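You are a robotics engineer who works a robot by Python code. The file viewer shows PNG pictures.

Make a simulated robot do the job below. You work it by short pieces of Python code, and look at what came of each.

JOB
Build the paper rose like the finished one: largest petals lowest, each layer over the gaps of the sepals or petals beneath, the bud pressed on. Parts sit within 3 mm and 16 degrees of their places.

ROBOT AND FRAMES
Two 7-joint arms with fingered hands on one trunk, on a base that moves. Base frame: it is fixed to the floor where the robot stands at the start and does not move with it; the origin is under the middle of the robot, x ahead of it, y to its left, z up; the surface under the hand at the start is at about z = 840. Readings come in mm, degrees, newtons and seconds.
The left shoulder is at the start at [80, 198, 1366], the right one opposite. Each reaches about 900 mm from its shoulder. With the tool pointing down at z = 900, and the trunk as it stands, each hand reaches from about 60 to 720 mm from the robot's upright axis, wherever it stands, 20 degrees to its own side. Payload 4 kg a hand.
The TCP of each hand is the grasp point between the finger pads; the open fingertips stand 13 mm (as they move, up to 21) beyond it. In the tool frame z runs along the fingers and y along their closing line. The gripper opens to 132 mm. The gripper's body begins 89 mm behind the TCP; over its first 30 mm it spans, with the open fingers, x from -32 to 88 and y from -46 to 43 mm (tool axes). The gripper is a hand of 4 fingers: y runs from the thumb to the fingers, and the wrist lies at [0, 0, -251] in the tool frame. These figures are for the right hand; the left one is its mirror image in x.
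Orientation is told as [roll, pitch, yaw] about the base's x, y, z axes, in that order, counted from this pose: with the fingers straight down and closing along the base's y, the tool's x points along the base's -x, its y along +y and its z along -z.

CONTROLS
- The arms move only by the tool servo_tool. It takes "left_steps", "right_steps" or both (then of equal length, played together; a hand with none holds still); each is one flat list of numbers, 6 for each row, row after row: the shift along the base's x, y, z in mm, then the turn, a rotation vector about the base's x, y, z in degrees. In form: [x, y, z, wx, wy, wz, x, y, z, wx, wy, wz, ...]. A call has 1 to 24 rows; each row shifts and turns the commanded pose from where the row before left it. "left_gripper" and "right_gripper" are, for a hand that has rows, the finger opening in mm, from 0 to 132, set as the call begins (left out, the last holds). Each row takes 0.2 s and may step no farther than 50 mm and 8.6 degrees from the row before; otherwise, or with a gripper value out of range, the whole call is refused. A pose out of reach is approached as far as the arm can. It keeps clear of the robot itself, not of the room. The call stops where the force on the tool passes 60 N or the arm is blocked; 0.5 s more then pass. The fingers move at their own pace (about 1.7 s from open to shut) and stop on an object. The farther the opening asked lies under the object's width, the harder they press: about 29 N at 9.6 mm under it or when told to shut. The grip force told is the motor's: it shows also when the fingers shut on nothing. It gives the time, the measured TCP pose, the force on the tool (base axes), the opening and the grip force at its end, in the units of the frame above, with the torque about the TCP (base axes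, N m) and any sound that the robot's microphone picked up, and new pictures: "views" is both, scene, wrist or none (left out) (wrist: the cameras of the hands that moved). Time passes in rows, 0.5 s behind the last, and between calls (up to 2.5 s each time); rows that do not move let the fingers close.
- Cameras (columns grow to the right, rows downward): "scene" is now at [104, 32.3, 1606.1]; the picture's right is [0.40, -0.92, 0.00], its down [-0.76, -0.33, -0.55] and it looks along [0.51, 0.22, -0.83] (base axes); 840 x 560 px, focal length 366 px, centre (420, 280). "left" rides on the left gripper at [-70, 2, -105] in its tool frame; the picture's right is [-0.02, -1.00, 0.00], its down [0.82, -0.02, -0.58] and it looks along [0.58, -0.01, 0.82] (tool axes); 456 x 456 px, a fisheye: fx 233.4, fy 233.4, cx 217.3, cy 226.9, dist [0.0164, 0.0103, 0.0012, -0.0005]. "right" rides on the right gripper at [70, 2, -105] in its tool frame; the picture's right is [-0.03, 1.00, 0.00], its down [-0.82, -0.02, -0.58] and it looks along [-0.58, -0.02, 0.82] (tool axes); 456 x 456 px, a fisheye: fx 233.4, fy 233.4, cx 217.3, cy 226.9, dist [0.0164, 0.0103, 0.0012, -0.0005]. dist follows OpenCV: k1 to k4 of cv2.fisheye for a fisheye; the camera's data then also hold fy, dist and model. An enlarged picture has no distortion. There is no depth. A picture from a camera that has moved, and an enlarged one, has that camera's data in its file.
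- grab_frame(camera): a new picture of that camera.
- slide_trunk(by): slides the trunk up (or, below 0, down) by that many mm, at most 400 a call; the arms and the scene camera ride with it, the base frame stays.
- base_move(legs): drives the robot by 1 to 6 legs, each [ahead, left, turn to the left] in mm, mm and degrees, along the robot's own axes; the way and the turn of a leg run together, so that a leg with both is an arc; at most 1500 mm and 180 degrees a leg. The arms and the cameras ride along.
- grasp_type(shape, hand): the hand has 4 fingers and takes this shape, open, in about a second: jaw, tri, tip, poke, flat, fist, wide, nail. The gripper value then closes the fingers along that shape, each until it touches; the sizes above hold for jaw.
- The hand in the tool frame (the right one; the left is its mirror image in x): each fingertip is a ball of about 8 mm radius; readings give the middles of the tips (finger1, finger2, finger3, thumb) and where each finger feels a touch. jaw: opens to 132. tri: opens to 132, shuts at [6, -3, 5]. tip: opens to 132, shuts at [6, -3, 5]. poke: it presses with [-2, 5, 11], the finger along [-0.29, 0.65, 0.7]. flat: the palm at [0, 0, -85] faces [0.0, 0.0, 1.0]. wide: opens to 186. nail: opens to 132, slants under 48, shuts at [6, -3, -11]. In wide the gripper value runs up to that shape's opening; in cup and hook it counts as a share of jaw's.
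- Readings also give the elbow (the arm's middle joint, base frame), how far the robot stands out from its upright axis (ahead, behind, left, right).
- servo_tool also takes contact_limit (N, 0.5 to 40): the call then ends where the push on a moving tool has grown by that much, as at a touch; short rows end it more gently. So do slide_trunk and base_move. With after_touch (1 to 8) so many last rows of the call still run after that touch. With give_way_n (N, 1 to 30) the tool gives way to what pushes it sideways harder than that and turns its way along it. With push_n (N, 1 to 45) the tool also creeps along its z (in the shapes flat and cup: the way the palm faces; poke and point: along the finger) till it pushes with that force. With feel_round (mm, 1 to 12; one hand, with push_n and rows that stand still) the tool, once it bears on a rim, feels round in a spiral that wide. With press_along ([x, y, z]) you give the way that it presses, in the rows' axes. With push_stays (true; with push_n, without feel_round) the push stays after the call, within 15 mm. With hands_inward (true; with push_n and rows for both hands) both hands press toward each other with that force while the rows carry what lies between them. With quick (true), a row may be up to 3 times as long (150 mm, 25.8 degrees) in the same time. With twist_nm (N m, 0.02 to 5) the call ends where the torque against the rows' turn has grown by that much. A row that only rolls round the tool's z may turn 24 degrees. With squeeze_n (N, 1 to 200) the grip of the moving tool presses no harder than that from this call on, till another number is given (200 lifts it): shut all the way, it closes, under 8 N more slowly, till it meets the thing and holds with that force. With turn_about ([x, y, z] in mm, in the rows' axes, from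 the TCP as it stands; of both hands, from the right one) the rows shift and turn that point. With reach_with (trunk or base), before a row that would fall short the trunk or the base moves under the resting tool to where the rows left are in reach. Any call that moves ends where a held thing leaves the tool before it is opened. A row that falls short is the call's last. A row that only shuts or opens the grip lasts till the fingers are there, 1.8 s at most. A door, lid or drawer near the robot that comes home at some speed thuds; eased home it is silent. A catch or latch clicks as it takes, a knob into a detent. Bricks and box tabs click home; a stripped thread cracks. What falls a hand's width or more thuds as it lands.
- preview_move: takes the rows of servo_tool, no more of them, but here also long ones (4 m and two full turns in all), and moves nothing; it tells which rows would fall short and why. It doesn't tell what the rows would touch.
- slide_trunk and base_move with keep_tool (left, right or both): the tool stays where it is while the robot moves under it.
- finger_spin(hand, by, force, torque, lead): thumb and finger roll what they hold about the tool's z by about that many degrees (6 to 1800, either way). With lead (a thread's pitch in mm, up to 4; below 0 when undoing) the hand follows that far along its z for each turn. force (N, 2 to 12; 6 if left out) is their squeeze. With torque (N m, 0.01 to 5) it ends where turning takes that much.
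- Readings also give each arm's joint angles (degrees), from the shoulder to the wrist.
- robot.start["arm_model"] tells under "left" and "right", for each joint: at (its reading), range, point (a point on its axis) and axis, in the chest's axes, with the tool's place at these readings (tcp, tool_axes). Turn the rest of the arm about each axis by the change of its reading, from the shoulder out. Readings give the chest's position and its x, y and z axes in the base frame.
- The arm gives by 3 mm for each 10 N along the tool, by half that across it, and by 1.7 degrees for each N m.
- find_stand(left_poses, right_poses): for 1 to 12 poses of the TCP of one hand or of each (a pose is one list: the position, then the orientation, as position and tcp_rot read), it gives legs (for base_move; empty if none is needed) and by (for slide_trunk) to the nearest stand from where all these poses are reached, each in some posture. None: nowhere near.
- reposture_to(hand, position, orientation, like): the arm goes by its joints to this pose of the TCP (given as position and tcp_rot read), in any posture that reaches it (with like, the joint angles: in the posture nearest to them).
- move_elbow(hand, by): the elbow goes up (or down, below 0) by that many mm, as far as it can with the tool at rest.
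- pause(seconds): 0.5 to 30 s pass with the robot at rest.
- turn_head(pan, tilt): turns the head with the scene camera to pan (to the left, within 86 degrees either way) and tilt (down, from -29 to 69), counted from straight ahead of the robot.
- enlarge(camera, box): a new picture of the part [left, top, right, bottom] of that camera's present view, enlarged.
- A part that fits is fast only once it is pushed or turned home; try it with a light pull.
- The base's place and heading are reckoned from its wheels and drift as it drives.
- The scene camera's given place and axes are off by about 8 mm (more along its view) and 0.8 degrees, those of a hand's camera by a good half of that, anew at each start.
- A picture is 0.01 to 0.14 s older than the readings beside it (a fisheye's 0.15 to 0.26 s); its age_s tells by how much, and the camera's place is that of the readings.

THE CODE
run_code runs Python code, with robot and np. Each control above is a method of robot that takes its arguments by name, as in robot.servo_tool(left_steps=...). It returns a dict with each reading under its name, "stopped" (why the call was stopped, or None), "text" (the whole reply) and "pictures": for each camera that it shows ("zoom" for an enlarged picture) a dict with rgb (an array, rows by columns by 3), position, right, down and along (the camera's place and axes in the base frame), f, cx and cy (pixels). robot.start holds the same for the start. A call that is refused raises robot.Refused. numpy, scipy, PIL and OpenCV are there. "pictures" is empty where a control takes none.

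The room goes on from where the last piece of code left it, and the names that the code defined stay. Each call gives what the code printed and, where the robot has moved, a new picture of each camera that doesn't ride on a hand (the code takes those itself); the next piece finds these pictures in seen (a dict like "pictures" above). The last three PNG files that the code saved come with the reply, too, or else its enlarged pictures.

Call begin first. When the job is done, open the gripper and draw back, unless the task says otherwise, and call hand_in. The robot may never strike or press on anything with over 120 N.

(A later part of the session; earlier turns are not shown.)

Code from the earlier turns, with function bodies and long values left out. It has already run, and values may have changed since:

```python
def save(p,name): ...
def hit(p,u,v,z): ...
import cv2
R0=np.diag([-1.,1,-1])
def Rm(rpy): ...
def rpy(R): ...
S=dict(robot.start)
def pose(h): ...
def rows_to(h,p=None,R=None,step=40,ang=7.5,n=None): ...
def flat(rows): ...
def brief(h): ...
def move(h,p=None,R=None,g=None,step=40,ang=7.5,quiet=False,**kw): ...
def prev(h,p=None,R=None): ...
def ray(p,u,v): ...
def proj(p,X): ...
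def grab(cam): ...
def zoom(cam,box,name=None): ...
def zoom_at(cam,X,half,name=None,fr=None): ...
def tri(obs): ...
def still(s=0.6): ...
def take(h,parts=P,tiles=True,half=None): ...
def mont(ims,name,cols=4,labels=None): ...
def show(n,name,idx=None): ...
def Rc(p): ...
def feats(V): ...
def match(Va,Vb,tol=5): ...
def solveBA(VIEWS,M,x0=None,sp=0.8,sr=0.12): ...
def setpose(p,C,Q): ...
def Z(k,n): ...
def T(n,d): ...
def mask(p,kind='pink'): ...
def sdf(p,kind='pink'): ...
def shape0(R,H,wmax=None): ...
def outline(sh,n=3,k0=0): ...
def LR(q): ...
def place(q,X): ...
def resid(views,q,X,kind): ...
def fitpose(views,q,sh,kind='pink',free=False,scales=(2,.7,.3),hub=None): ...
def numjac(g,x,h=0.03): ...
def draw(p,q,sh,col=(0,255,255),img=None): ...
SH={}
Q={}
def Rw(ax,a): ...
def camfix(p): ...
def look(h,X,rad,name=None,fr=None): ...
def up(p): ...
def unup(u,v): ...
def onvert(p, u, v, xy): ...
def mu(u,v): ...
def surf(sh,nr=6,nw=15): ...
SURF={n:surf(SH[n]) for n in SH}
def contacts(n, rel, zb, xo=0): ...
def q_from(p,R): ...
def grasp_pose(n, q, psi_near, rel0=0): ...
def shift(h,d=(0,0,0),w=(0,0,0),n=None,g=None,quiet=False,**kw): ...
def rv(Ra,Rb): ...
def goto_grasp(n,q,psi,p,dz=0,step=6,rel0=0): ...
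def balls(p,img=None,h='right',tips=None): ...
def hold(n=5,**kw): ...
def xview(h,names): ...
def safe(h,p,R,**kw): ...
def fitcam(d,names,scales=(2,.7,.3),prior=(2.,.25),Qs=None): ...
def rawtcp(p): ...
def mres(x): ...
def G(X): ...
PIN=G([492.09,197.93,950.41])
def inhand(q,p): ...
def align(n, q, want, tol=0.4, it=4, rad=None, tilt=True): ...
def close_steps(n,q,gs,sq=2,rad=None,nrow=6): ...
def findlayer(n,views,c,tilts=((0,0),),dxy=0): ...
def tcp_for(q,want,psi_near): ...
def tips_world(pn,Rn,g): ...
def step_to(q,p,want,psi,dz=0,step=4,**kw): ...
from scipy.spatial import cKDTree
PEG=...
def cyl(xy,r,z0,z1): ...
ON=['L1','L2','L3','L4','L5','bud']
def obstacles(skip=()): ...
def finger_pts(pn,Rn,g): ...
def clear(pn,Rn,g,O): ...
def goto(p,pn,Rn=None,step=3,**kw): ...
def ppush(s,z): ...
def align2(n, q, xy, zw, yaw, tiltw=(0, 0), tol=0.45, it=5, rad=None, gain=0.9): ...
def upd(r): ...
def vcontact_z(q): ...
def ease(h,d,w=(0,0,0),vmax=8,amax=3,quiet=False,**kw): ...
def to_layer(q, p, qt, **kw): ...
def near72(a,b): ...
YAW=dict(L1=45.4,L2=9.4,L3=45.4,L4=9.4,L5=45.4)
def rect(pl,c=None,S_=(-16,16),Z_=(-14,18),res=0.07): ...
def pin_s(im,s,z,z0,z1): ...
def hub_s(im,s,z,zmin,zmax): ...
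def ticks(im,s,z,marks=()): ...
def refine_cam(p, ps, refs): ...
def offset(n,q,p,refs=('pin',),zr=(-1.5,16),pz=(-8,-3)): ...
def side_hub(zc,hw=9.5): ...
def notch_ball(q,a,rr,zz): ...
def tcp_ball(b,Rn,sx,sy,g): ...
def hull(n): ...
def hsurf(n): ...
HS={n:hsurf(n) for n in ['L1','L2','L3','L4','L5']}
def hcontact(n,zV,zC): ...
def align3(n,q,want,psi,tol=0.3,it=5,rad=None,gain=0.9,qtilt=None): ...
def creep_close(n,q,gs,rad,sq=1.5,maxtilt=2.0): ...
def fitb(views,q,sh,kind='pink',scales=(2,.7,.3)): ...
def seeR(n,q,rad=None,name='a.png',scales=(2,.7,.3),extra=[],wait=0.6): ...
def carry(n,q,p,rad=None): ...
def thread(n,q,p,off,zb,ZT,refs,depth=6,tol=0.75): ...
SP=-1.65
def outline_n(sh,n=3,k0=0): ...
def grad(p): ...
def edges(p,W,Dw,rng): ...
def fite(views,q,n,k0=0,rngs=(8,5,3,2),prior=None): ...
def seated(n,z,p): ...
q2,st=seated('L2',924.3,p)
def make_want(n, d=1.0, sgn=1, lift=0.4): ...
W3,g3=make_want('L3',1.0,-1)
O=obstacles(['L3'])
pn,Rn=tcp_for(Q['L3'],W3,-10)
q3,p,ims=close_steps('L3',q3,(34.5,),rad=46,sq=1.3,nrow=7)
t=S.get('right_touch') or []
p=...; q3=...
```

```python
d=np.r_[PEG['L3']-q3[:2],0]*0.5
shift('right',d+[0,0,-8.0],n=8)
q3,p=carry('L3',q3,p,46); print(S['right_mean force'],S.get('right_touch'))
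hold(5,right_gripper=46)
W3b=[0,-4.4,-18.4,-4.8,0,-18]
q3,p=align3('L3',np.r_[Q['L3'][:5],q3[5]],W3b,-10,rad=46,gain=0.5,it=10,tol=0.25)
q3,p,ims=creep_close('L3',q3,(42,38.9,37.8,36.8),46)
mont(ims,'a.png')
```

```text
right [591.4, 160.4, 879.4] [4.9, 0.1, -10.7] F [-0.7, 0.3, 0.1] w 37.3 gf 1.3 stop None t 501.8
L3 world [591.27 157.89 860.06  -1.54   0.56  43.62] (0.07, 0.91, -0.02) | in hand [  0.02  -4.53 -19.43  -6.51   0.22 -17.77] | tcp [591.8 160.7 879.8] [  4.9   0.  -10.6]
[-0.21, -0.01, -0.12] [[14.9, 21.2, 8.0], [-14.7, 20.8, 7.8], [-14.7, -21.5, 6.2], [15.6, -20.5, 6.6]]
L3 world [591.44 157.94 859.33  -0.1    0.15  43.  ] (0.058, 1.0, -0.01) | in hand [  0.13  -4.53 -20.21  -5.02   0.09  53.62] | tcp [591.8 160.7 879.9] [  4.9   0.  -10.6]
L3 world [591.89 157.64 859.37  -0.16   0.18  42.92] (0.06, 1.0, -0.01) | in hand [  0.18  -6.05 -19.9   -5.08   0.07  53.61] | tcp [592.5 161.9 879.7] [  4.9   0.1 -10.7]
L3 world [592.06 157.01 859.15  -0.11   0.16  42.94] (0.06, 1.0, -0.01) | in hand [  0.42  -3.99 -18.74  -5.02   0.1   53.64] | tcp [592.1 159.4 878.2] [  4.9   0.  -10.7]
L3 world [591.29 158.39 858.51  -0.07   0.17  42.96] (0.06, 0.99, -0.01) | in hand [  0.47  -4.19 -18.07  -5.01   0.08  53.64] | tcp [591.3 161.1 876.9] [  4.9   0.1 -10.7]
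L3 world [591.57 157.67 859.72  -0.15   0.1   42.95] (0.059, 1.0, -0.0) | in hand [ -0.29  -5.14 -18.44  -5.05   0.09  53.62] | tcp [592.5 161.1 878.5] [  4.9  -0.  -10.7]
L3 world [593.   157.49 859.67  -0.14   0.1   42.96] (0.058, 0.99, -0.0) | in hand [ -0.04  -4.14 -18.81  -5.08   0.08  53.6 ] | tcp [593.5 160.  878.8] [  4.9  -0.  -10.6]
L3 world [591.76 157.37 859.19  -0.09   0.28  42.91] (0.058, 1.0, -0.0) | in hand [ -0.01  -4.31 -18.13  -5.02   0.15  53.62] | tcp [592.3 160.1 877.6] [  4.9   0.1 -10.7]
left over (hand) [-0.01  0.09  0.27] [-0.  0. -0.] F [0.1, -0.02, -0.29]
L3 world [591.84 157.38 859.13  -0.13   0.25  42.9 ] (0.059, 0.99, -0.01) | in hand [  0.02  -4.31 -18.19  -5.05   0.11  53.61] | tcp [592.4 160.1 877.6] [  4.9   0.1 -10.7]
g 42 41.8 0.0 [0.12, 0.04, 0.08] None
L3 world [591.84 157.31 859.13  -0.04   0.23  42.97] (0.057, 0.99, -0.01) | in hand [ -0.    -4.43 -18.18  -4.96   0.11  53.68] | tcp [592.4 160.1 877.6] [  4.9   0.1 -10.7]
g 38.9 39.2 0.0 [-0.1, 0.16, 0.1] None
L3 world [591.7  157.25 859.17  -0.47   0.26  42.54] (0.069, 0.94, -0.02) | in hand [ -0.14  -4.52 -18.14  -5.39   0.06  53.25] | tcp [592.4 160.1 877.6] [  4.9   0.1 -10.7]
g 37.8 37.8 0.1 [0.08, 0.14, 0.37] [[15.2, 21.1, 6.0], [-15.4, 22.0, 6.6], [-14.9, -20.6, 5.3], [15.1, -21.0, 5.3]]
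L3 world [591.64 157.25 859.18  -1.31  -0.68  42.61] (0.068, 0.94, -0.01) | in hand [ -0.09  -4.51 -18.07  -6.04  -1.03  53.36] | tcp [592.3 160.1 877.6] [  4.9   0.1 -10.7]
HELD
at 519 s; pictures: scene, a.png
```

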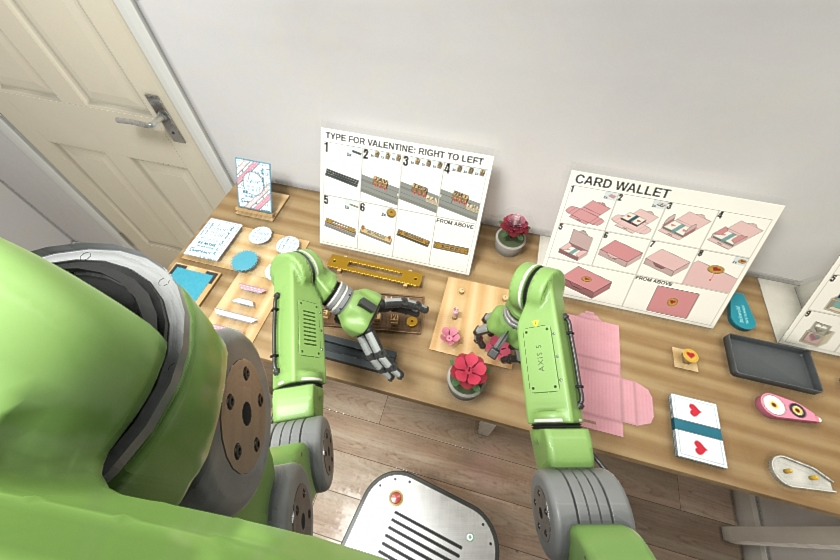

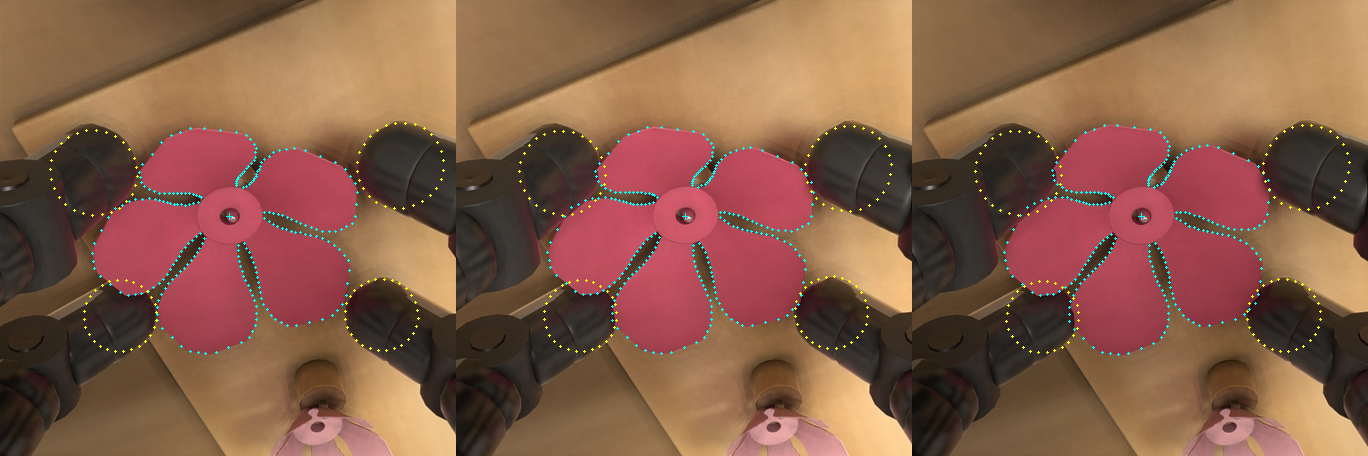

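```python
def carry_e(n,q,p,rad=None):
    ih=inhand(q,p); still(0.7); pt,Rt=pose('right'); qq=q_from(pt+Rt@R0@ih[:3],Rt@R0@LR(ih))
    rad=rad or np.hypot(*SH[n][-1,:2])*1.3+8
    p=look('right',place(qq,np.array([[0,0,SH[n][-1,2]/2]]))[0],rad); pt,Rt=p['tcpm']; qq=q_from(pt+Rt@R0@ih[:3],Rt@R0@LR(ih))
    q2,st=fite([p],qq,n,k0=1,rngs=(6,4,2.5)); ih=inhand(q2,p); ih[5]=near72(ih[5],18)
    print(n,'world',q2.round(2),st,'| in hand',ih.round(2),'| tcp',pt.round(1)); p['over']=draw(p,q2,SH[n]); return q2,p
def offset(n,q,p,refs=('pin',),zr=(-1.5,16),pz=(-6,-3)):
    q,p=carry_e(n,q,p)
    ps=look('right',Q['pin'][:3],55); x,e2,nin=refine_cam(p,ps,refs)
    o2=(q[:3]+x-PIN)@e2; o2raw=(q[:3]-PIN)@e2
    pl=look('left',PIN,22); im,s,z,e1=rect(pl)
    sp=SP
    try: sh,w,zb=hub_s(im,s,z,*zr)
    except Exception as ex: sh,w,zb=np.nan,np.nan,np.nan
    off=np.linalg.solve(np.array([e1[:2],e2[:2]]),[sh-sp,o2]) 
    print(f'left: pin {pin_s(im,s,z,*pz):.2f} hub {sh:.2f} w {w:.1f} bottom {zb:.1f} | right lat {o2:.2f} (raw {o2raw:.2f}, cam shift {x.round(2)}, n {nin}) | off {off.round(2)} | by right only {(q[:3]+x-PIN).round(2)} F {S["right_mean force"]} gf {S["right_grip_force"]}')
    return q,p,off,zb,[p['over'],draw(ps,Q['pin'],SH['pin']),ticks(im,s,z,[(sp,(0,255,0))]+([(sh,(0,255,255))] if sh==sh else []))]
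SP=-1.72
q3,p,ims=close_steps('L3',q3,(34,),rad=46,sq=1.3,nrow=7)
shift('right',[0,0,9],n=6)
q3,p=carry('L3',q3,p,46); t=S.get('right_touch') or []; print(S['right_grip_force'],t)
if sum(x is not None for x in t)>=3 and abs(inhand(q3,p)[2]+18.3)<0.9:
    ease('right',[-8,3,97],vmax=12)
    q3,p=carry('L3',q3,p,46); print(S.get('right_touch'))
    to_layer(q3,p,np.array([PIN[0],PIN[1],PIN[2]+3.7+8,0,0,near72(YAW['L3'],q3[5])]),vmax=13)
    q3,p,off,zb,ims=offset('L3',q3,p,refs=('pin','L1')); print(S.get('right_touch'),S['right_joint angles'])
mont(ims,'a.png')
```

```text
g 34 38.0 1.6 [-0.02, 0.37, -0.06] [[17.8, 27.0, 4.8], [-17.8, 27.2, 4.6], [-18.3, -26.7, 5.1], [17.4, -26.9, 5.4]] [[15.3, 20.8, 6.1], [-15.1, 19.8, 5.7], [-14.6, -20.9, 4.8], [14.9, -20.2, 4.9]]
L3 world [591.54 157.2  859.29  -1.21   0.67  42.75] (0.069, 0.93, -0.02) | in hand [ -0.28  -4.59 -18.01  -6.19   0.33  53.45] | tcp [592.4 160.1 877.6] [  4.9   0.1 -10.7]
right [591.3, 160.0, 886.8] [4.9, 0.0, -10.7] F [0.4, 0.4, -1.0] w 38.3 gf 1.5 stop None t 523.1
L3 world [590.63 157.11 868.36  -2.24  -0.09  42.82] (0.066, 0.92, -0.0) | in hand [ -0.08  -4.86 -17.89  -7.09  -0.55  53.55] | tcp [591.3 160.4 886.6] [  4.9   0.  -10.7]
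1.4 [[15.3, 21.6, 7.1], [-14.7, 21.4, 5.6], [-14.9, -21.0, 2.9], [15.8, -19.8, 4.6]]
right [584.7, 163.7, 981.7] [4.6, 0.3, -10.6] F [-0.9, 0.3, 0.7] w 38.3 gf 2.0 stop None t 526.7
L3 world [583.98 161.07 963.85  -2.63   0.57  43.01] (0.087, 0.85, 0.1) | in hand [ -0.24  -4.91 -17.75  -7.27  -0.34  53.66] | tcp [585.  164.4 981.9] [  4.6   0.4 -10.6]
[[14.5, 21.7, 7.2], [-15.2, 21.8, 6.5], [-15.3, -21.1, 3.6], [16.5, -20.2, 4.8]]
right [491.5, 198.0, 979.2] [7.4, 0.4, -7.9] F [-0.4, 0.1, 0.0] w 38.3 gf 1.7 stop None t 530.3
L3 world [491.76 195.5  960.07  -0.36  -0.04  45.66] (0.42, 0.85) | in hand [  0.07  -4.95 -18.25  -7.65  -0.5   53.58] | tcp [492.2 198.1 978.8]
left: pin -1.51 hub -0.44 w 11.7 bottom 9.7 | right lat 2.70 (raw 2.52, cam shift [ 0.7  -0.17 -0.01], n 36) | off [-1.14 -2.72] | by right only [-0.29 -2.71 12.34] F [-0.22, -0.31, 0.0] gf 1.7
[[14.6, 20.5, 7.6], [-14.7, 20.4, 6.6], [-15.0, -21.2, 4.2], [16.4, -19.3, 4.7]] [-35.0, -18.0, 53.6, 82.8, 124.5, 149.8, 74.1]
at 531 s; pictures: scene, a.png
```

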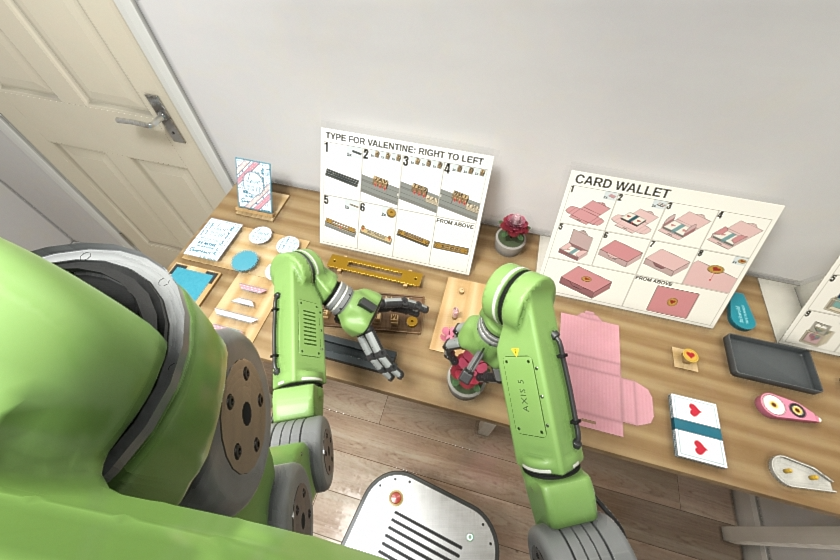

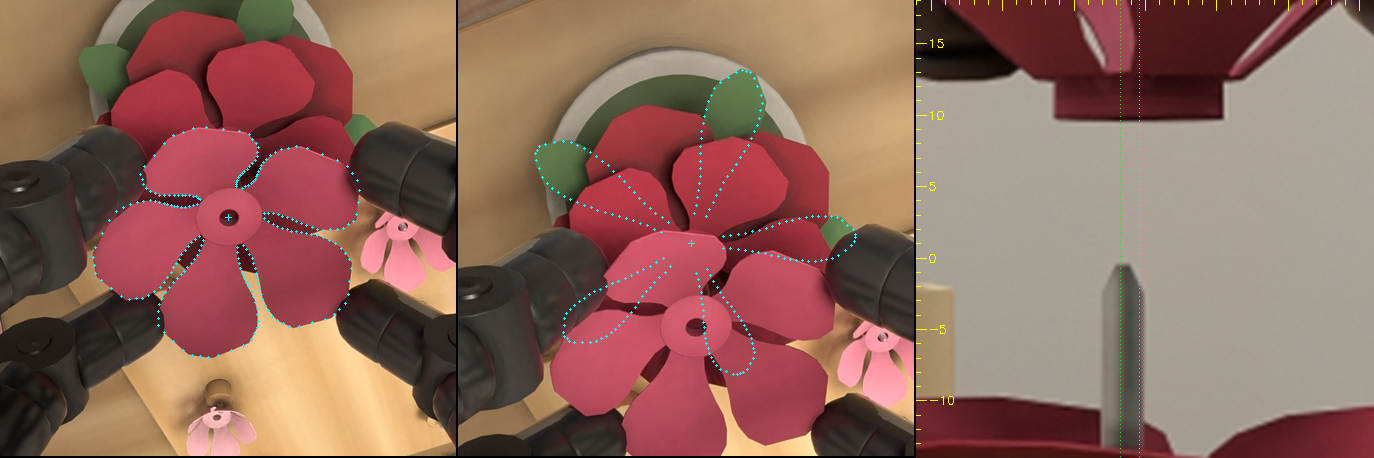

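```python
def offset(n,q,p,refs=('pin',),zr=(-1.5,16),pz=(-6,-3),usepin=True):
    global SP
    q,p=carry_e(n,q,p)
    ps=look('right',Q['pin'][:3],55); x,e2,nin=refine_cam(p,ps,refs)
    o2=(q[:3]+x-PIN)@e2; o2raw=(q[:3]-PIN)@e2
    pl=look('left',PIN,22); im,s,z,e1=rect(pl)
    if usepin: SP=pin_s(im,s,z,*pz)
    try: sh,w,zb=hub_s(im,s,z,*zr)
    except Exception as ex: sh,w,zb=np.nan,np.nan,np.nan
    off=np.linalg.solve(np.array([e1[:2],e2[:2]]),[sh-SP,o2]) 
    print(f'left: pin {SP:.2f} hub {sh:.2f} w {w:.1f} bottom {zb:.1f} | right lat {o2:.2f} (raw {o2raw:.2f}, cam shift {x.round(2)}, n {nin}) | off {off.round(2)} | by right only {(q[:3]+x-PIN).round(2)} F {S["right_mean force"]} gf {S["right_grip_force"]}')
    return q,p,off,zb,[p['over'],draw(ps,Q['pin'],SH['pin']),ticks(im,s,z,[(SP,(0,255,0))]+([(sh,(0,255,255))] if sh==sh else []))]
def thread(n,q,p,off,zb,ZT,refs,depth=6,tol=0.7):
    shift('right',[-off[0]*.9,-off[1]*.9,-(zb-ZT-1.8)],n=7,quiet=True)
    for i in range(4):
        q,p,off,zb,ims=offset(n,q,p,refs=refs)
        if np.linalg.norm(off)<tol: break
        if not np.isfinite(off).all(): return q,p,off,zb,ims
        shift('right',[-off[0]*.55,-off[1]*.55,max(0,1.2-(zb-ZT))],n=2,quiet=True)
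    else: return q,p,off,zb,ims
    shift('right',[-off[0]*.4,-off[1]*.4,-(zb-ZT)-depth],n=8,quiet=True)
    q,p,off,zb,im2=offset(n,q,p,refs=refs,zr=(-8,10),usepin=False); print(S.get('right_touch'))
    return q,p,off,zb,ims+im2
q3,p,off,zb,ims=thread('L3',q3,p,off,zb,-0.4,('pin','L1'))
mont(ims,'a.png',cols=3)
```

```text
L3 world [492.55 197.56 952.62  -0.11  -0.34  45.78] (0.39, 0.87) | in hand [  0.03  -4.93 -18.23  -7.63  -0.44  53.63] | tcp [492.9 200.  971.3]
left: pin -1.58 hub -1.53 w 11.8 bottom 2.0 | right lat -0.23 (raw 0.47, cam shift [ 0.67  0.7  -0.01], n 36) | off [-0.06  0.23] | by right only [0.47 0.23 4.89] F [0.16, 0.11, -0.16] gf 1.4
L3 world [494.42 199.86 944.13   4.13  -2.51  47.42] (1.36, 0.24) | in hand [  2.3   -4.7  -20.18  -3.15  -2.   -16.69] | tcp [492.4 202.1 964.8]
left: pin -1.58 hub -0.91 w 11.7 bottom -1.6 | right lat -2.08 (raw -1.88, cam shift [0.29 0.19 0.07], n 46) | off [-0.78  2.11] | by right only [ 1.97  2.02 -3.52] F [0.82, 1.76, 0.61] gf 1.8
[[15.3, 19.6, 5.9], [-14.9, 19.5, 5.2], None, None]
at 536 s; pictures: scene, a.png
```

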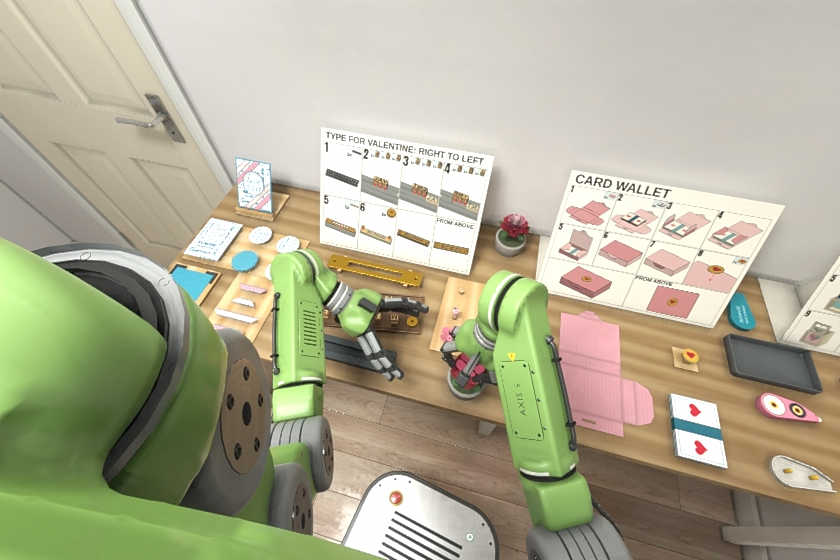

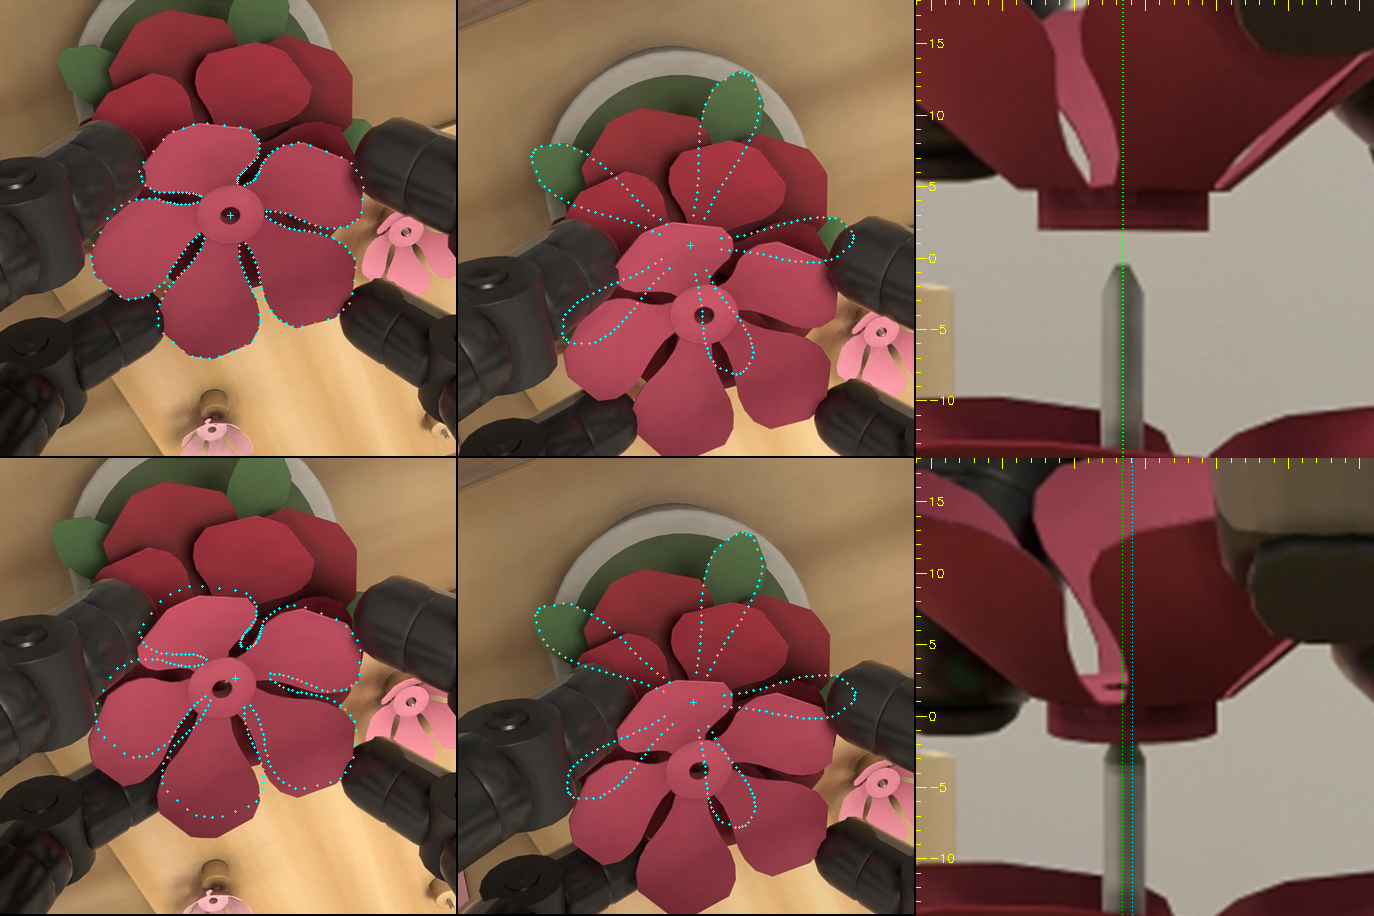

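```python
still(1); p=look('right',[*PIN[:2],955],42); pt,Rt=p['tcpm']; best=None
for tx in (-8,-12,-16):
    for z in (-17,-15.5,-14):
        for y in (-5,-6.5):
            ih=np.array([0,y,z,tx,0,53.6]); qq,st=fite([p],q_from(pt+Rt@R0@ih[:3],Rt@R0@LR(ih)),'L3',k0=1,rngs=(8,5,2.5))
            if best is None or st[1]>best[1][1]: best=(qq,st)
q3=best[0]; print(q3.round(2),best[1],inhand(q3,p).round(2),pt.round(2),S['right_mean force'],S['right_grip_width'],S['right_grip_force'],S.get('right_touch'))
ph=look('right',q3[:3],12); im=ph['rgb'].copy()
for X,c in ((PIN,(0,255,0)),(q3[:3],(0,255,255))):
    u_,v_=proj(ph,X)[0]; cv2.drawMarker(im,(int(u_),int(v_)),c,0,9,1)
pl=look('left',PIN+[0,0,5],42)
mont([balls(p,draw(p,q3,SH['L3'])),im,up(pl)],'a.png')
```

```text
[492.4  196.71 950.85  -8.26  -0.32  46.09] (0.34, 0.94) [  0.72  -7.17 -13.07 -15.73  -1.51  53.94] [492.43 202.14 964.76] [0.7, 1.54, 1.01] 36.3 1.4 [[15.0, 20.1, 6.3], [-14.5, 20.2, 4.8], None, None]
at 537 s; pictures: scene, a.png
```

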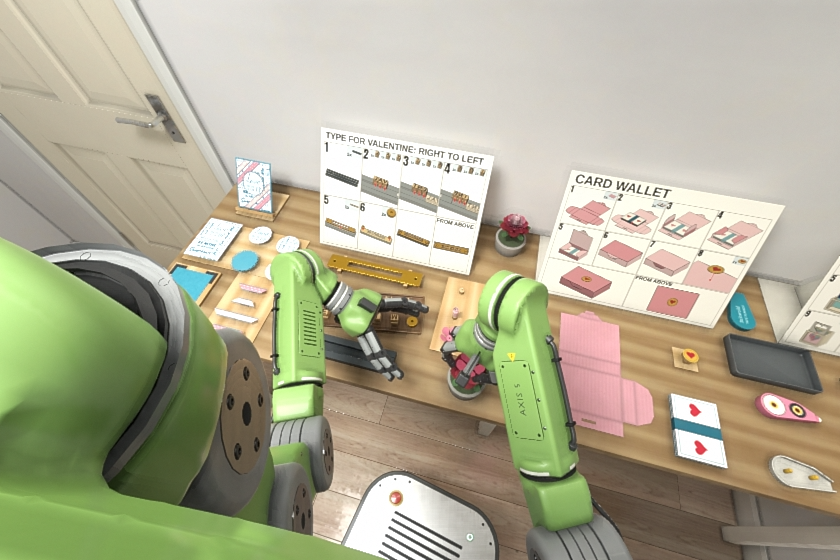

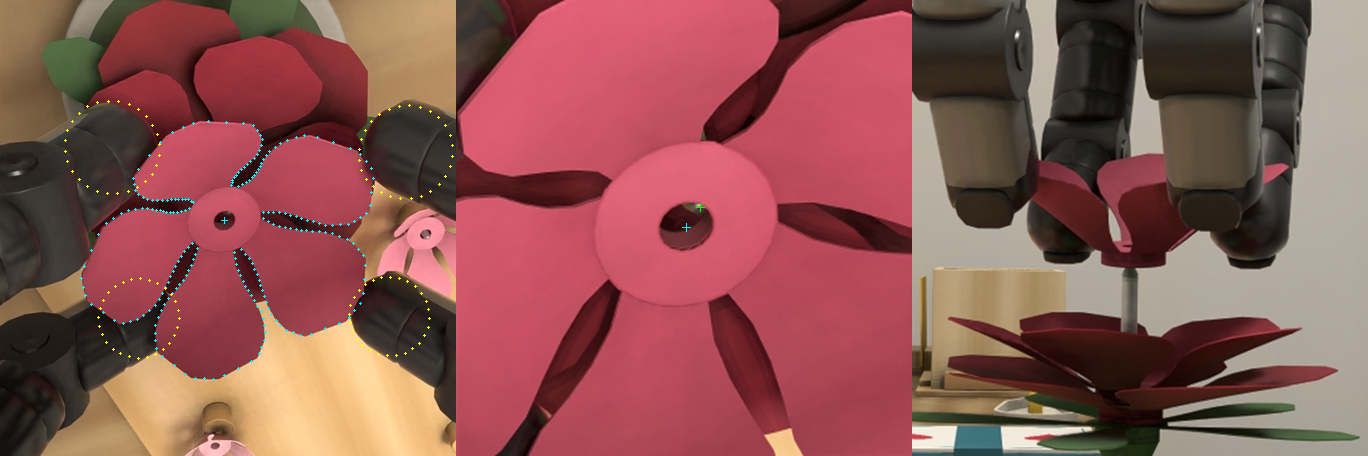

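```python
def track(n,q,rad=42):
    still(0.6); p=look('right',q[:3]+[0,0,5],rad); best=None
    for dz in (0,-2,-4.5):
        for tx in (0,5,-5):
            qq,st=fite([p],q+[0,0,dz,tx,0,0],n,k0=1,rngs=(8,5,2.5))
            if best is None or st[1]>best[1][1]: best=(qq,st)
    q=best[0]; p['over']=draw(p,q,SH[n]); print(q.round(2),best[1],inhand(q,p).round(2),p['tcpm'][0].round(2),S['right_mean force'],S['right_grip_width'],S['right_grip_force'],S.get('right_touch'))
    return q,p
pt,Rt=pose('right'); c=Rt@np.array([0,20.1,5.5]); fw=-Rt[:,0]
shift('right',[0,0,0.3],fw*5,n=10,turn_about=[float(x) for x in c])
q3,p=track('L3',q3); pl=look('left',PIN+[0,0,2],36)
mont([balls(p,p['over']),up(pl)],'a.png')
```

```text
right [492.6, 201.3, 963.2] [9.0, 0.2, -7.6] F [-0.2, 0.6, -0.2] w 34.9 gf 1.9 stop stopped in row 5 (right hand): the held thing left the tool; the commanded pose is now the measured one t 538.2
[491.9  195.29 954.06 -13.61  -0.35  38.3 ] (1.08, 0.3) [  0.49  -7.94  -7.95 -22.45  -2.39  46.15] [492.33 201.89 963.16] [0.19, -0.29, -0.31] 32.3 0.2 None
at 539 s; pictures: scene, a.png
```

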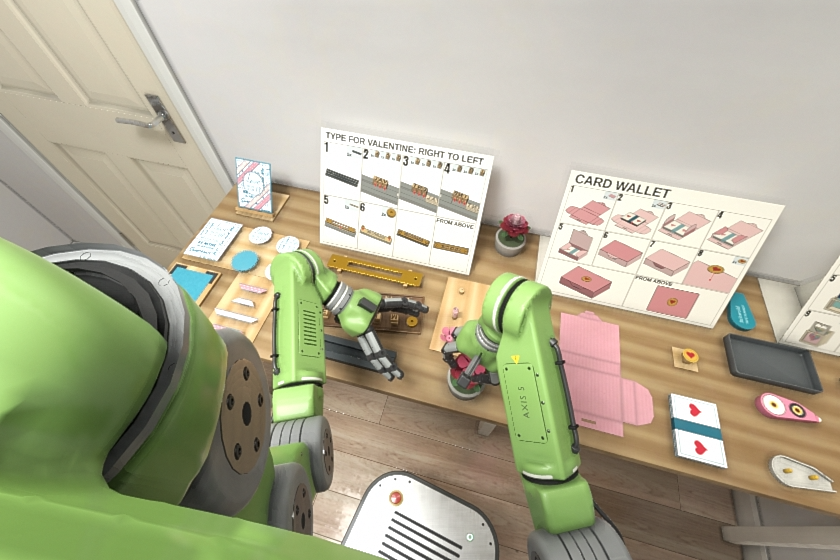

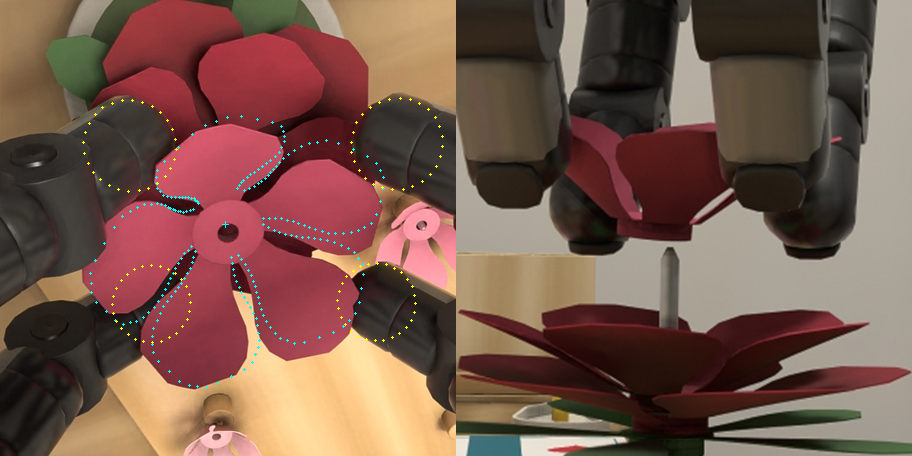

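```python
def search(n,views,c,tilts,yaws,top=8):
    X,D=outline_n(SH[n],2,1); L=[]
    for t in tilts:
        for y in yaws:
            q=np.array([*c,*t,y],float); sc=0
            for p_ in views[:1]:
                e=edges(p_,place(q,X),D@LR(q).T,6); sc+=np.minimum(e[3],0.08).mean()
            L.append((sc,q))
    L.sort(key=lambda a:-a[0]); R_=[fite(views,q,n,k0=1,rngs=(9,6,3,2)) for _,q in L[:top]]
    R_.sort(key=lambda a:-a[1][1]); return R_[0]
c=tri([(p,228.5,232.5),(pl,456-(653-456),456-219)]); print(c)
q3,st=search('L3',[p],c[0],[(a,b) for a in (-20,-12,-4,4) for b in (-8,0,8,16)],range(20,50,4)); print(q3.round(2),st,inhand(q3,p).round(2))
still(1); p2=look('right',q3[:3]+[0,0,5],42); q3b,st=fite([p2],q3,'L3',k0=1); print(q3b.round(2),st,S['right_fingertips'])
mont([balls(p2,draw(p2,q3b,SH['L3'])),up(dict(rgb=draw(pl,q3,SH['L3'])))],'a.png')
```

```text
(array([496.79, 195.43, 950.82]), array([0.57, 0.57]))
[495.75 195.32 951.61  -5.35  -4.37  35.19] (0.38, 0.9) [  4.3   -7.79 -10.45 -13.71  -5.27  43.27]
[494.47 196.02 952.77  -4.45  -4.33  36.99] (1.12, 0.27) [[18.2, 24.5, 4.8], [-19.1, 24.5, 5.1], [-18.3, -24.6, 5.1], [16.9, -25.4, 4.8]]
at 540 s; pictures: scene, a.png
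```

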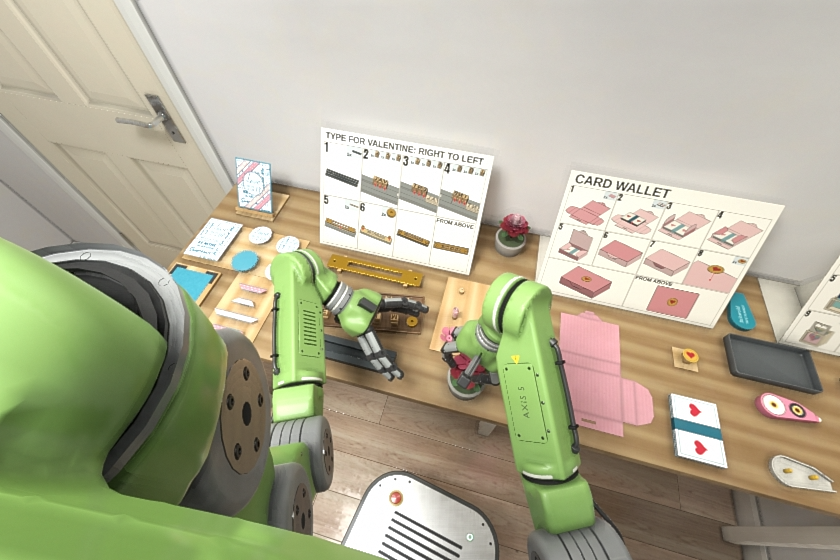

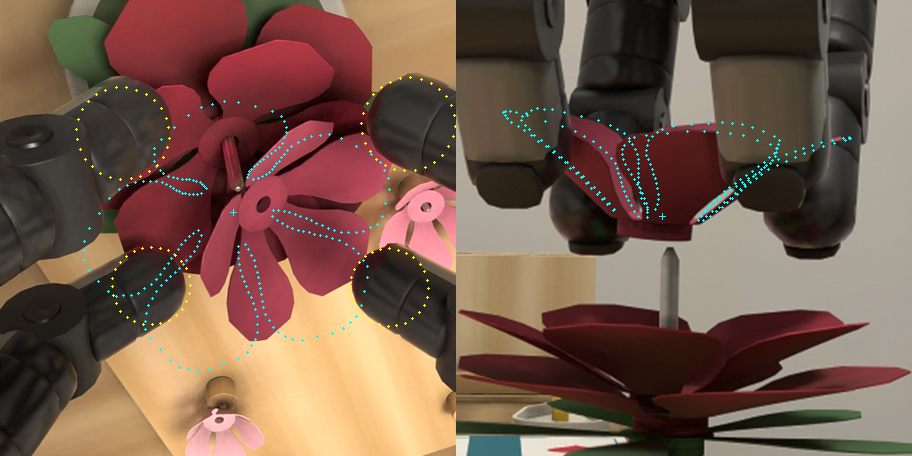

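```python
still(1)
shift('right',[0,0,18],n=6)
move('right',[497,202,985],Rm([0,0,-8]),g=70,step=6,ang=3)
still(1); p=look('right',[498,203,938],50); pl=look('left',[498,203,938],48)
ps=zoom_at('scene',[498,203,938],32)
mont([p['rgb'],up(pl)],'a.png')
```

```text
right [493.0, 200.5, 982.3] [9.0, 0.1, -7.6] F [0.6, 0.0, 0.4] w 34.9 gf 0.0 stop None t 542.6
right [498.3, 203.8, 985.0] [-0.1, -0.2, -8.2] F [-0.8, 0.4, 0.9] w 69.5 gf 0.1 stop None t 543.7
at 545 s; pictures: scene, a.png
```

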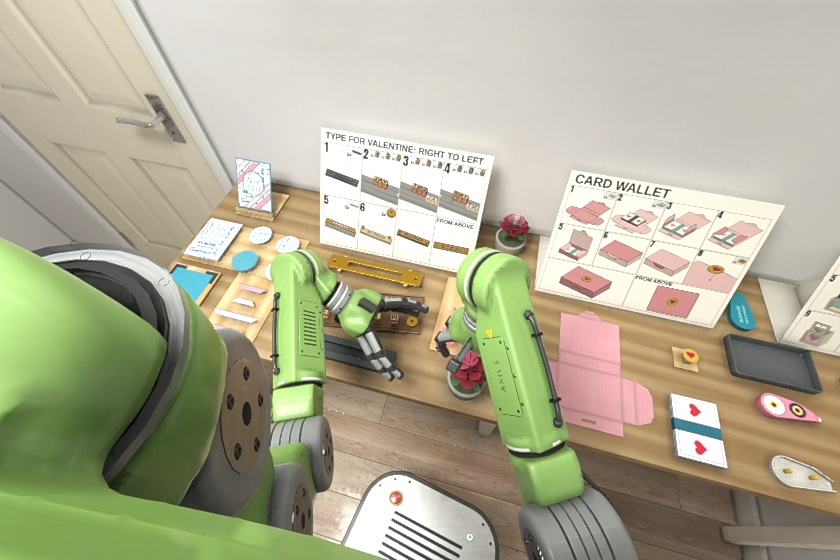

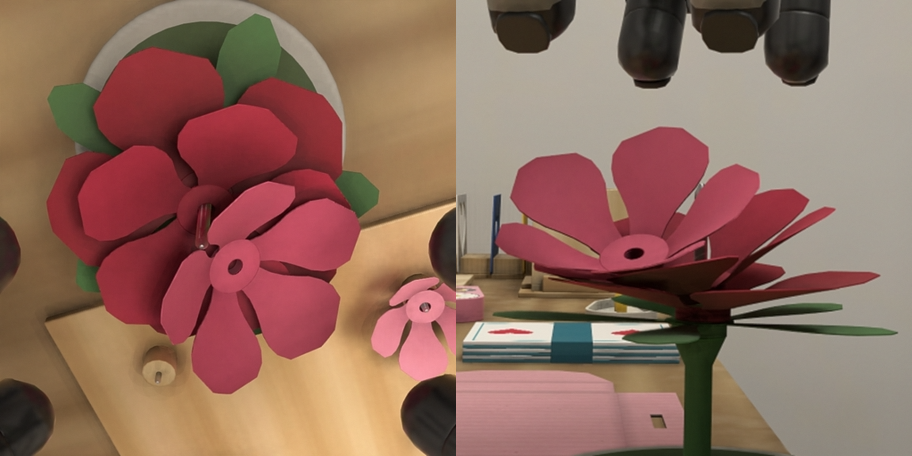

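```python
c=tri([(p,235.5,266.5),(pl,456-(633-456),456-254)]); print(c)
q3,st=search('L3',[p,pl],c[0],[(a,b) for a in (-40,-30,-20) for b in (-5,5,15,25)],range(0,72,5),top=10); print('L3',q3.round(2),st)
q2,st=search('L2',[p,pl],[493,198.5,925.3],[(a,b) for a in (-15,-8,0) for b in (0,6,12)],range(2,18,4)); print('L2',q2.round(2),st)
q1,st=fite([p,pl],Q['L1'],'L1',k0=5,rngs=(5,3,2),prior=[1,1,1,1,1,0]); print('L1',q1.round(2),st)
a=draw(p,q3,SH['L3']); a=draw(p,q2,SH['L2'],(255,255,0),a); b=draw(pl,q3,SH['L3']); b=draw(pl,q2,SH['L2'],(255,255,0),b)
mont([cv2.resize(a,None,fx=1.8,fy=1.8),cv2.resize(up(dict(rgb=b)),None,fx=1.8,fy=1.8)],'a.png')
print(place(q3,np.array([Rw('z',72*k)@[28.4,0,15] for k in range(5)])).round(1), LR(q3)[:,2], LR(q3).T@(PIN-q3[:3]))
```

```text
(array([508.08, 203.27, 931.5 ]), array([0.26, 0.26]))
L3 [507.93 203.24 931.62 -30.43   6.68  36.35] (0.47, 0.86)
L2 [494.49 197.94 925.53  -9.4   13.08  13.11] (0.67, 0.54)
L1 [492.92 197.51 920.77  -0.17   0.32 -23.63] (0.62, 0.55)
[[531.8 224.6 933.4]
 [499.9 234.3 931.8]
 [481.4 211.5 947.7]
 [501.9 187.7 959.1]
 [533.  195.9 950.3]] [0.11088226 0.50531934 0.85577888] [-20.6763562    0.10917816   9.45702508]
at 545 s; pictures: a.png
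```

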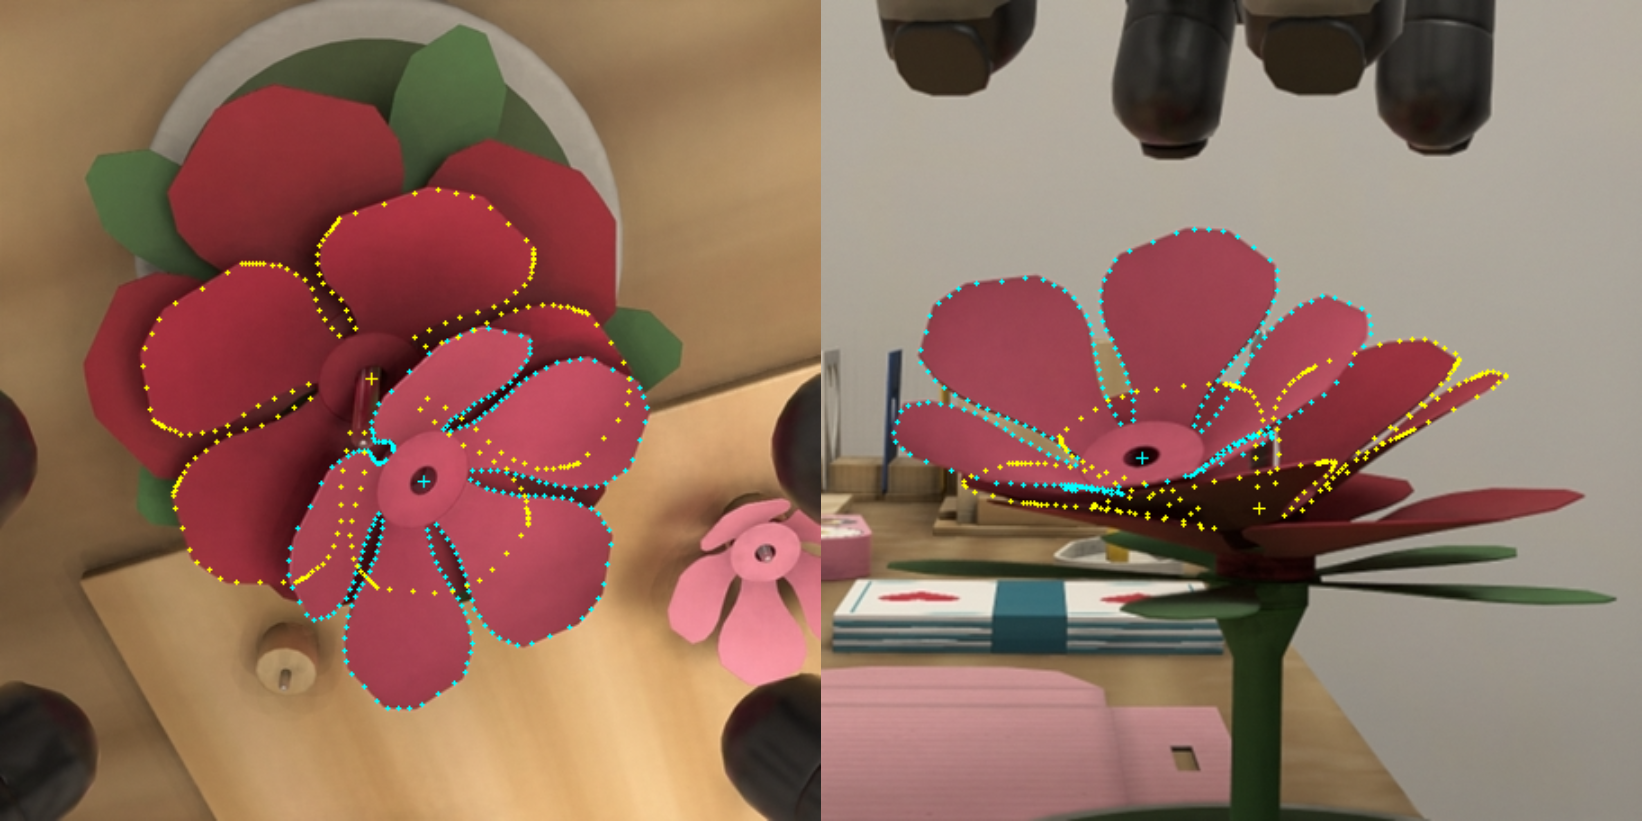

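```python
def rose_obs(poses):
    O={n:cKDTree(place(q,SURF[n][::2])) for n,q in poses.items()}
    O['rod']=cKDTree(cyl(PIN[:2],1.5,917,947.7)); O['pot']=cKDTree(cyl(PIN[:2],42,840,886)); return O
def clear_all(pn,Rn,g,O):
    X,r=finger_pts(pn,Rn,g); return {k:round(float((t.query(X)[0]-r).min()),1) for k,t in O.items()}
O=rose_obs(dict(pin=Q['pin'],L1=Q['L1'],L2=q2))
w=np.array([0,4.5,-18.6,5,0,18.])
for k in range(5):
    w2=w.copy(); w2[5]+=72*k; Rk=LR(q3)@LR(w2).T@R0; pk=q3[:3]-Rk@R0@w[:3]
    print('rim',k,rpy(Rk).round(0),clear_all(pk,Rk,46,O),clear_all(pk,Rk,38,O))
def pinch_pose(n,q,k,rr,pair=1,sgn=1,roll=0):
    # petal k pinched at radius rr by the pair at tool x=18*pair; sgn=+1: tool +y is the petal's inner (upper) side
    r=np.hypot(SH[n][:,0],SH[n][:,1]); zz=np.interp(rr,r,SH[n][:,2]); sl=np.arctan2(np.interp(rr+3,r,SH[n][:,2])-np.interp(rr-3,r,SH[n][:,2]),6)
    A=LR(q)@Rw('z',72*k); c=q[:3]+A@[rr,0,zz]; t=A@[np.cos(sl),0,np.sin(sl)]; nr=A@[-np.sin(sl),0,np.cos(sl)]
    z=-t; y=sgn*nr; x=np.cross(y,z); R=np.c_[x,y,z]@Rw('y',roll)
    return c-R@[18*pair,0,5.2],R,np.degrees(sl)
O3=rose_obs(dict(pin=Q['pin'],L1=Q['L1'],L2=q2))
for k in (3,4):
    for pair in(1,-1):
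        pk,Rk,sl=pinch_pose('L3',q3,k,22,pair); print('pinch',k,pair,round(sl),pk.round(1),rpy(Rk).round(0),clear_all(pk,Rk,14,O3),clear_all(pk,Rk,2,O3))
qp=np.array([*PIN[:2],943,0,0,45.4]); Of=rose_obs(dict(pin=Q['pin'],L1=Q['L1'],L2=Q['L2']))
for k in (3,4):
    pk,Rk,sl=pinch_pose('L3',qp,k,22,1); print('place',k,pk.round(1),rpy(Rk).round(0),clear_all(pk,Rk,2,Of),clear_all(pk,Rk,8,Of)); prev('right',pk+[0,0,10],Rk)
pk,Rk,sl=pinch_pose('L3',q3,3,22,1); prev('right',pk,Rk)
```

```text
rim 0 [-32.  15.  15.] {'pin': 5.8, 'L1': -2.6, 'L2': -4.7, 'rod': 19.7, 'pot': 26.8} {'pin': 7.8, 'L1': -2.9, 'L2': -5.0, 'rod': 15.8, 'pot': 29.2}
rim 1 [-29. -20. -49.] {'pin': 8.2, 'L1': 0.3, 'L2': 0.9, 'rod': 14.1, 'pot': 27.2} {'pin': 6.8, 'L1': -2.9, 'L2': 1.4, 'rod': 11.9, 'pot': 29.1}
rim 2 [   8.  -28. -129.] {'pin': 2.0, 'L1': 2.9, 'L2': -4.2, 'rod': 19.2, 'pot': 32.9} {'pin': 1.0, 'L1': 1.8, 'L2': -2.0, 'rod': 15.2, 'pot': 33.4}
rim 3 [ 26.   3. 163.] {'pin': -2.3, 'L1': 6.6, 'L2': 4.7, 'rod': 3.3, 'pot': 29.5} {'pin': -1.2, 'L1': 3.6, 'L2': 1.0, 'rod': 0.1, 'pot': 31.2}
rim 4 [ 3. 30. 92.] {'pin': 10.2, 'L1': -1.0, 'L2': -3.6, 'rod': 3.2, 'pot': 38.2} {'pin': 8.5, 'L1': -0.9, 'L2': -5.8, 'rod': 0.1, 'pot': 37.1}
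pinch 3 1 32 [519.5 183.5 957.9] [ 27.  -3. -17.] {'pin': 16.1, 'L1': 10.0, 'L2': -0.1, 'rod': 9.9, 'pot': 50.3} {'pin': 19.0, 'L1': 13.5, 'L2': 4.5, 'rod': 6.2, 'pot': 52.7}
pinch 3 -1 32 [485.1 194.  956.2] [ 27.  -3. -17.] {'pin': 16.0, 'L1': 6.7, 'L2': -2.4, 'rod': 9.9, 'pot': 48.1} {'pin': 18.4, 'L1': 9.8, 'L2': -1.3, 'rod': 6.2, 'pot': 51.4}
pinch 4 1 32 [541.2 208.6 940.3] [44. 28. 51.] {'pin': 8.8, 'L1': -0.6, 'L2': 1.5, 'rod': 20.2, 'pot': 26.5} {'pin': 8.9, 'L1': 3.6, 'L2': 0.4, 'rod': 20.4, 'pot': 29.7}
pinch 4 -1 32 [521.3 184.  957.4] [44. 28. 51.] {'pin': 11.7, 'L1': -0.6, 'L2': 1.5, 'rod': 18.5, 'pot': 40.8} {'pin': 13.0, 'L1': 3.6, 'L2': 0.4, 'rod': 18.5, 'pot': 44.9}
place 3 [506.6 169.2 956.8] [58.  0. -9.] {'pin': 18.7, 'L1': 7.4, 'L2': 4.2, 'rod': 9.2, 'pot': 46.5} {'pin': 16.9, 'L1': 5.6, 'L2': 2.5, 'rod': 10.4, 'pot': 44.4}
right hand would fall short: row 8, 9, 10, 11, 12 (row 8: joint 5 at its end (1 is at the shoulder); short by 3.0 mm and 5.0 degrees; another posture of the arm reaches the last pose; with reach_with the robot looks for a place from which the rows are in reach)
right fingertips at the last pose, as now bent (base frame): [[491.0, 198.0, 1000.0], [527.0, 193.0, 1000.0], [520.0, 147.0, 927.0], [485.0, 152.0, 927.0]]
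place 4 [524.4 202.3 956.8] [58.  0. 63.] {'pin': 18.9, 'L1': 7.4, 'L2': 4.2, 'rod': 9.2, 'pot': 46.3} {'pin': 17.0, 'L1': 5.6, 'L2': 2.5, 'rod': 10.4, 'pot': 44.2}
every row is in reach
right fingertips at the last pose, as now bent (base frame): [[491.0, 198.0, 1000.0], [507.0, 230.0, 1000.0], [548.0, 210.0, 927.0], [532.0, 177.0, 927.0]]
every row is in reach
right fingertips at the last pose, as now bent (base frame): [[512.0, 227.0, 970.0], [547.0, 217.0, 972.0], [526.0, 143.0, 934.0], [492.0, 153.0, 932.0]]
at 545 s; pictures: scene
```

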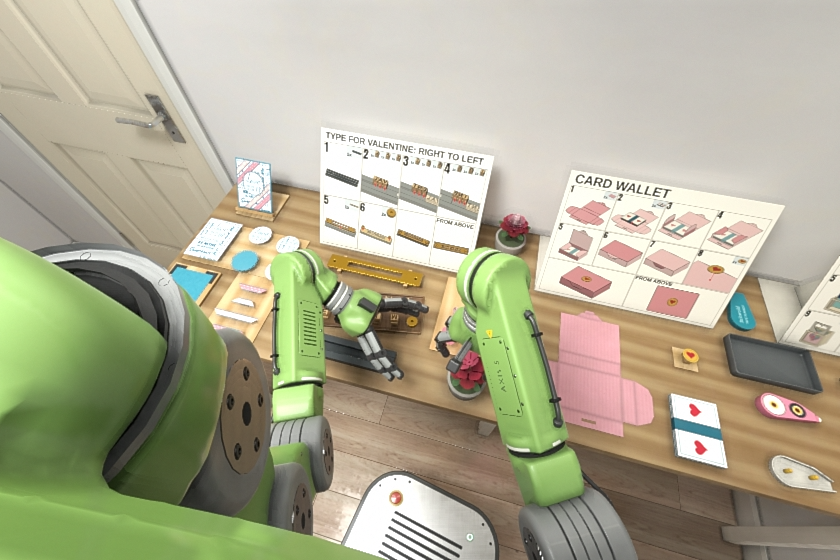

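```python
still(0.6)
pr=look('right',[500,203,935],60,'r.png'); pl=look('left',[497,198,935],60,'l.png')
print(pr['position'],pl['position'],pr['rgb'].shape)
q3n,st=fite([pr,pl],q3,'L3',k0=1); print(q3,q3n,st)
mont([draw(pr,q3n,SH['L3']),draw(pl,q3n,SH['L3']),pr['rgb'],pl['rgb']],'a.png',cols=2)
print(SH['L3'].round(2))
```

```text
[ 427.62599305  215.51813835 1085.9548627 ] [479.44269029 452.59898672 948.29185298] (456, 456, 3)
[507.93337639 203.24182045 931.62399183 -30.4301253    6.67728448  36.3544764 ] [508.00985169 203.36698301 931.54960881 -30.41789198   6.62599707  36.31428847] (0.38, 0.9)
[[ 6.39  3.95 -0.15]
 [ 9.15  4.7   2.3 ]
 [11.43  6.34  4.67]
 [13.32  8.27  6.78]
 [15.66 10.47  9.04]
 [19.39 11.67 11.45]
 [23.43 10.58 13.36]
 [28.3   2.81 14.98]]
at 545 s; pictures: scene, r.png, l.png, a.png
```

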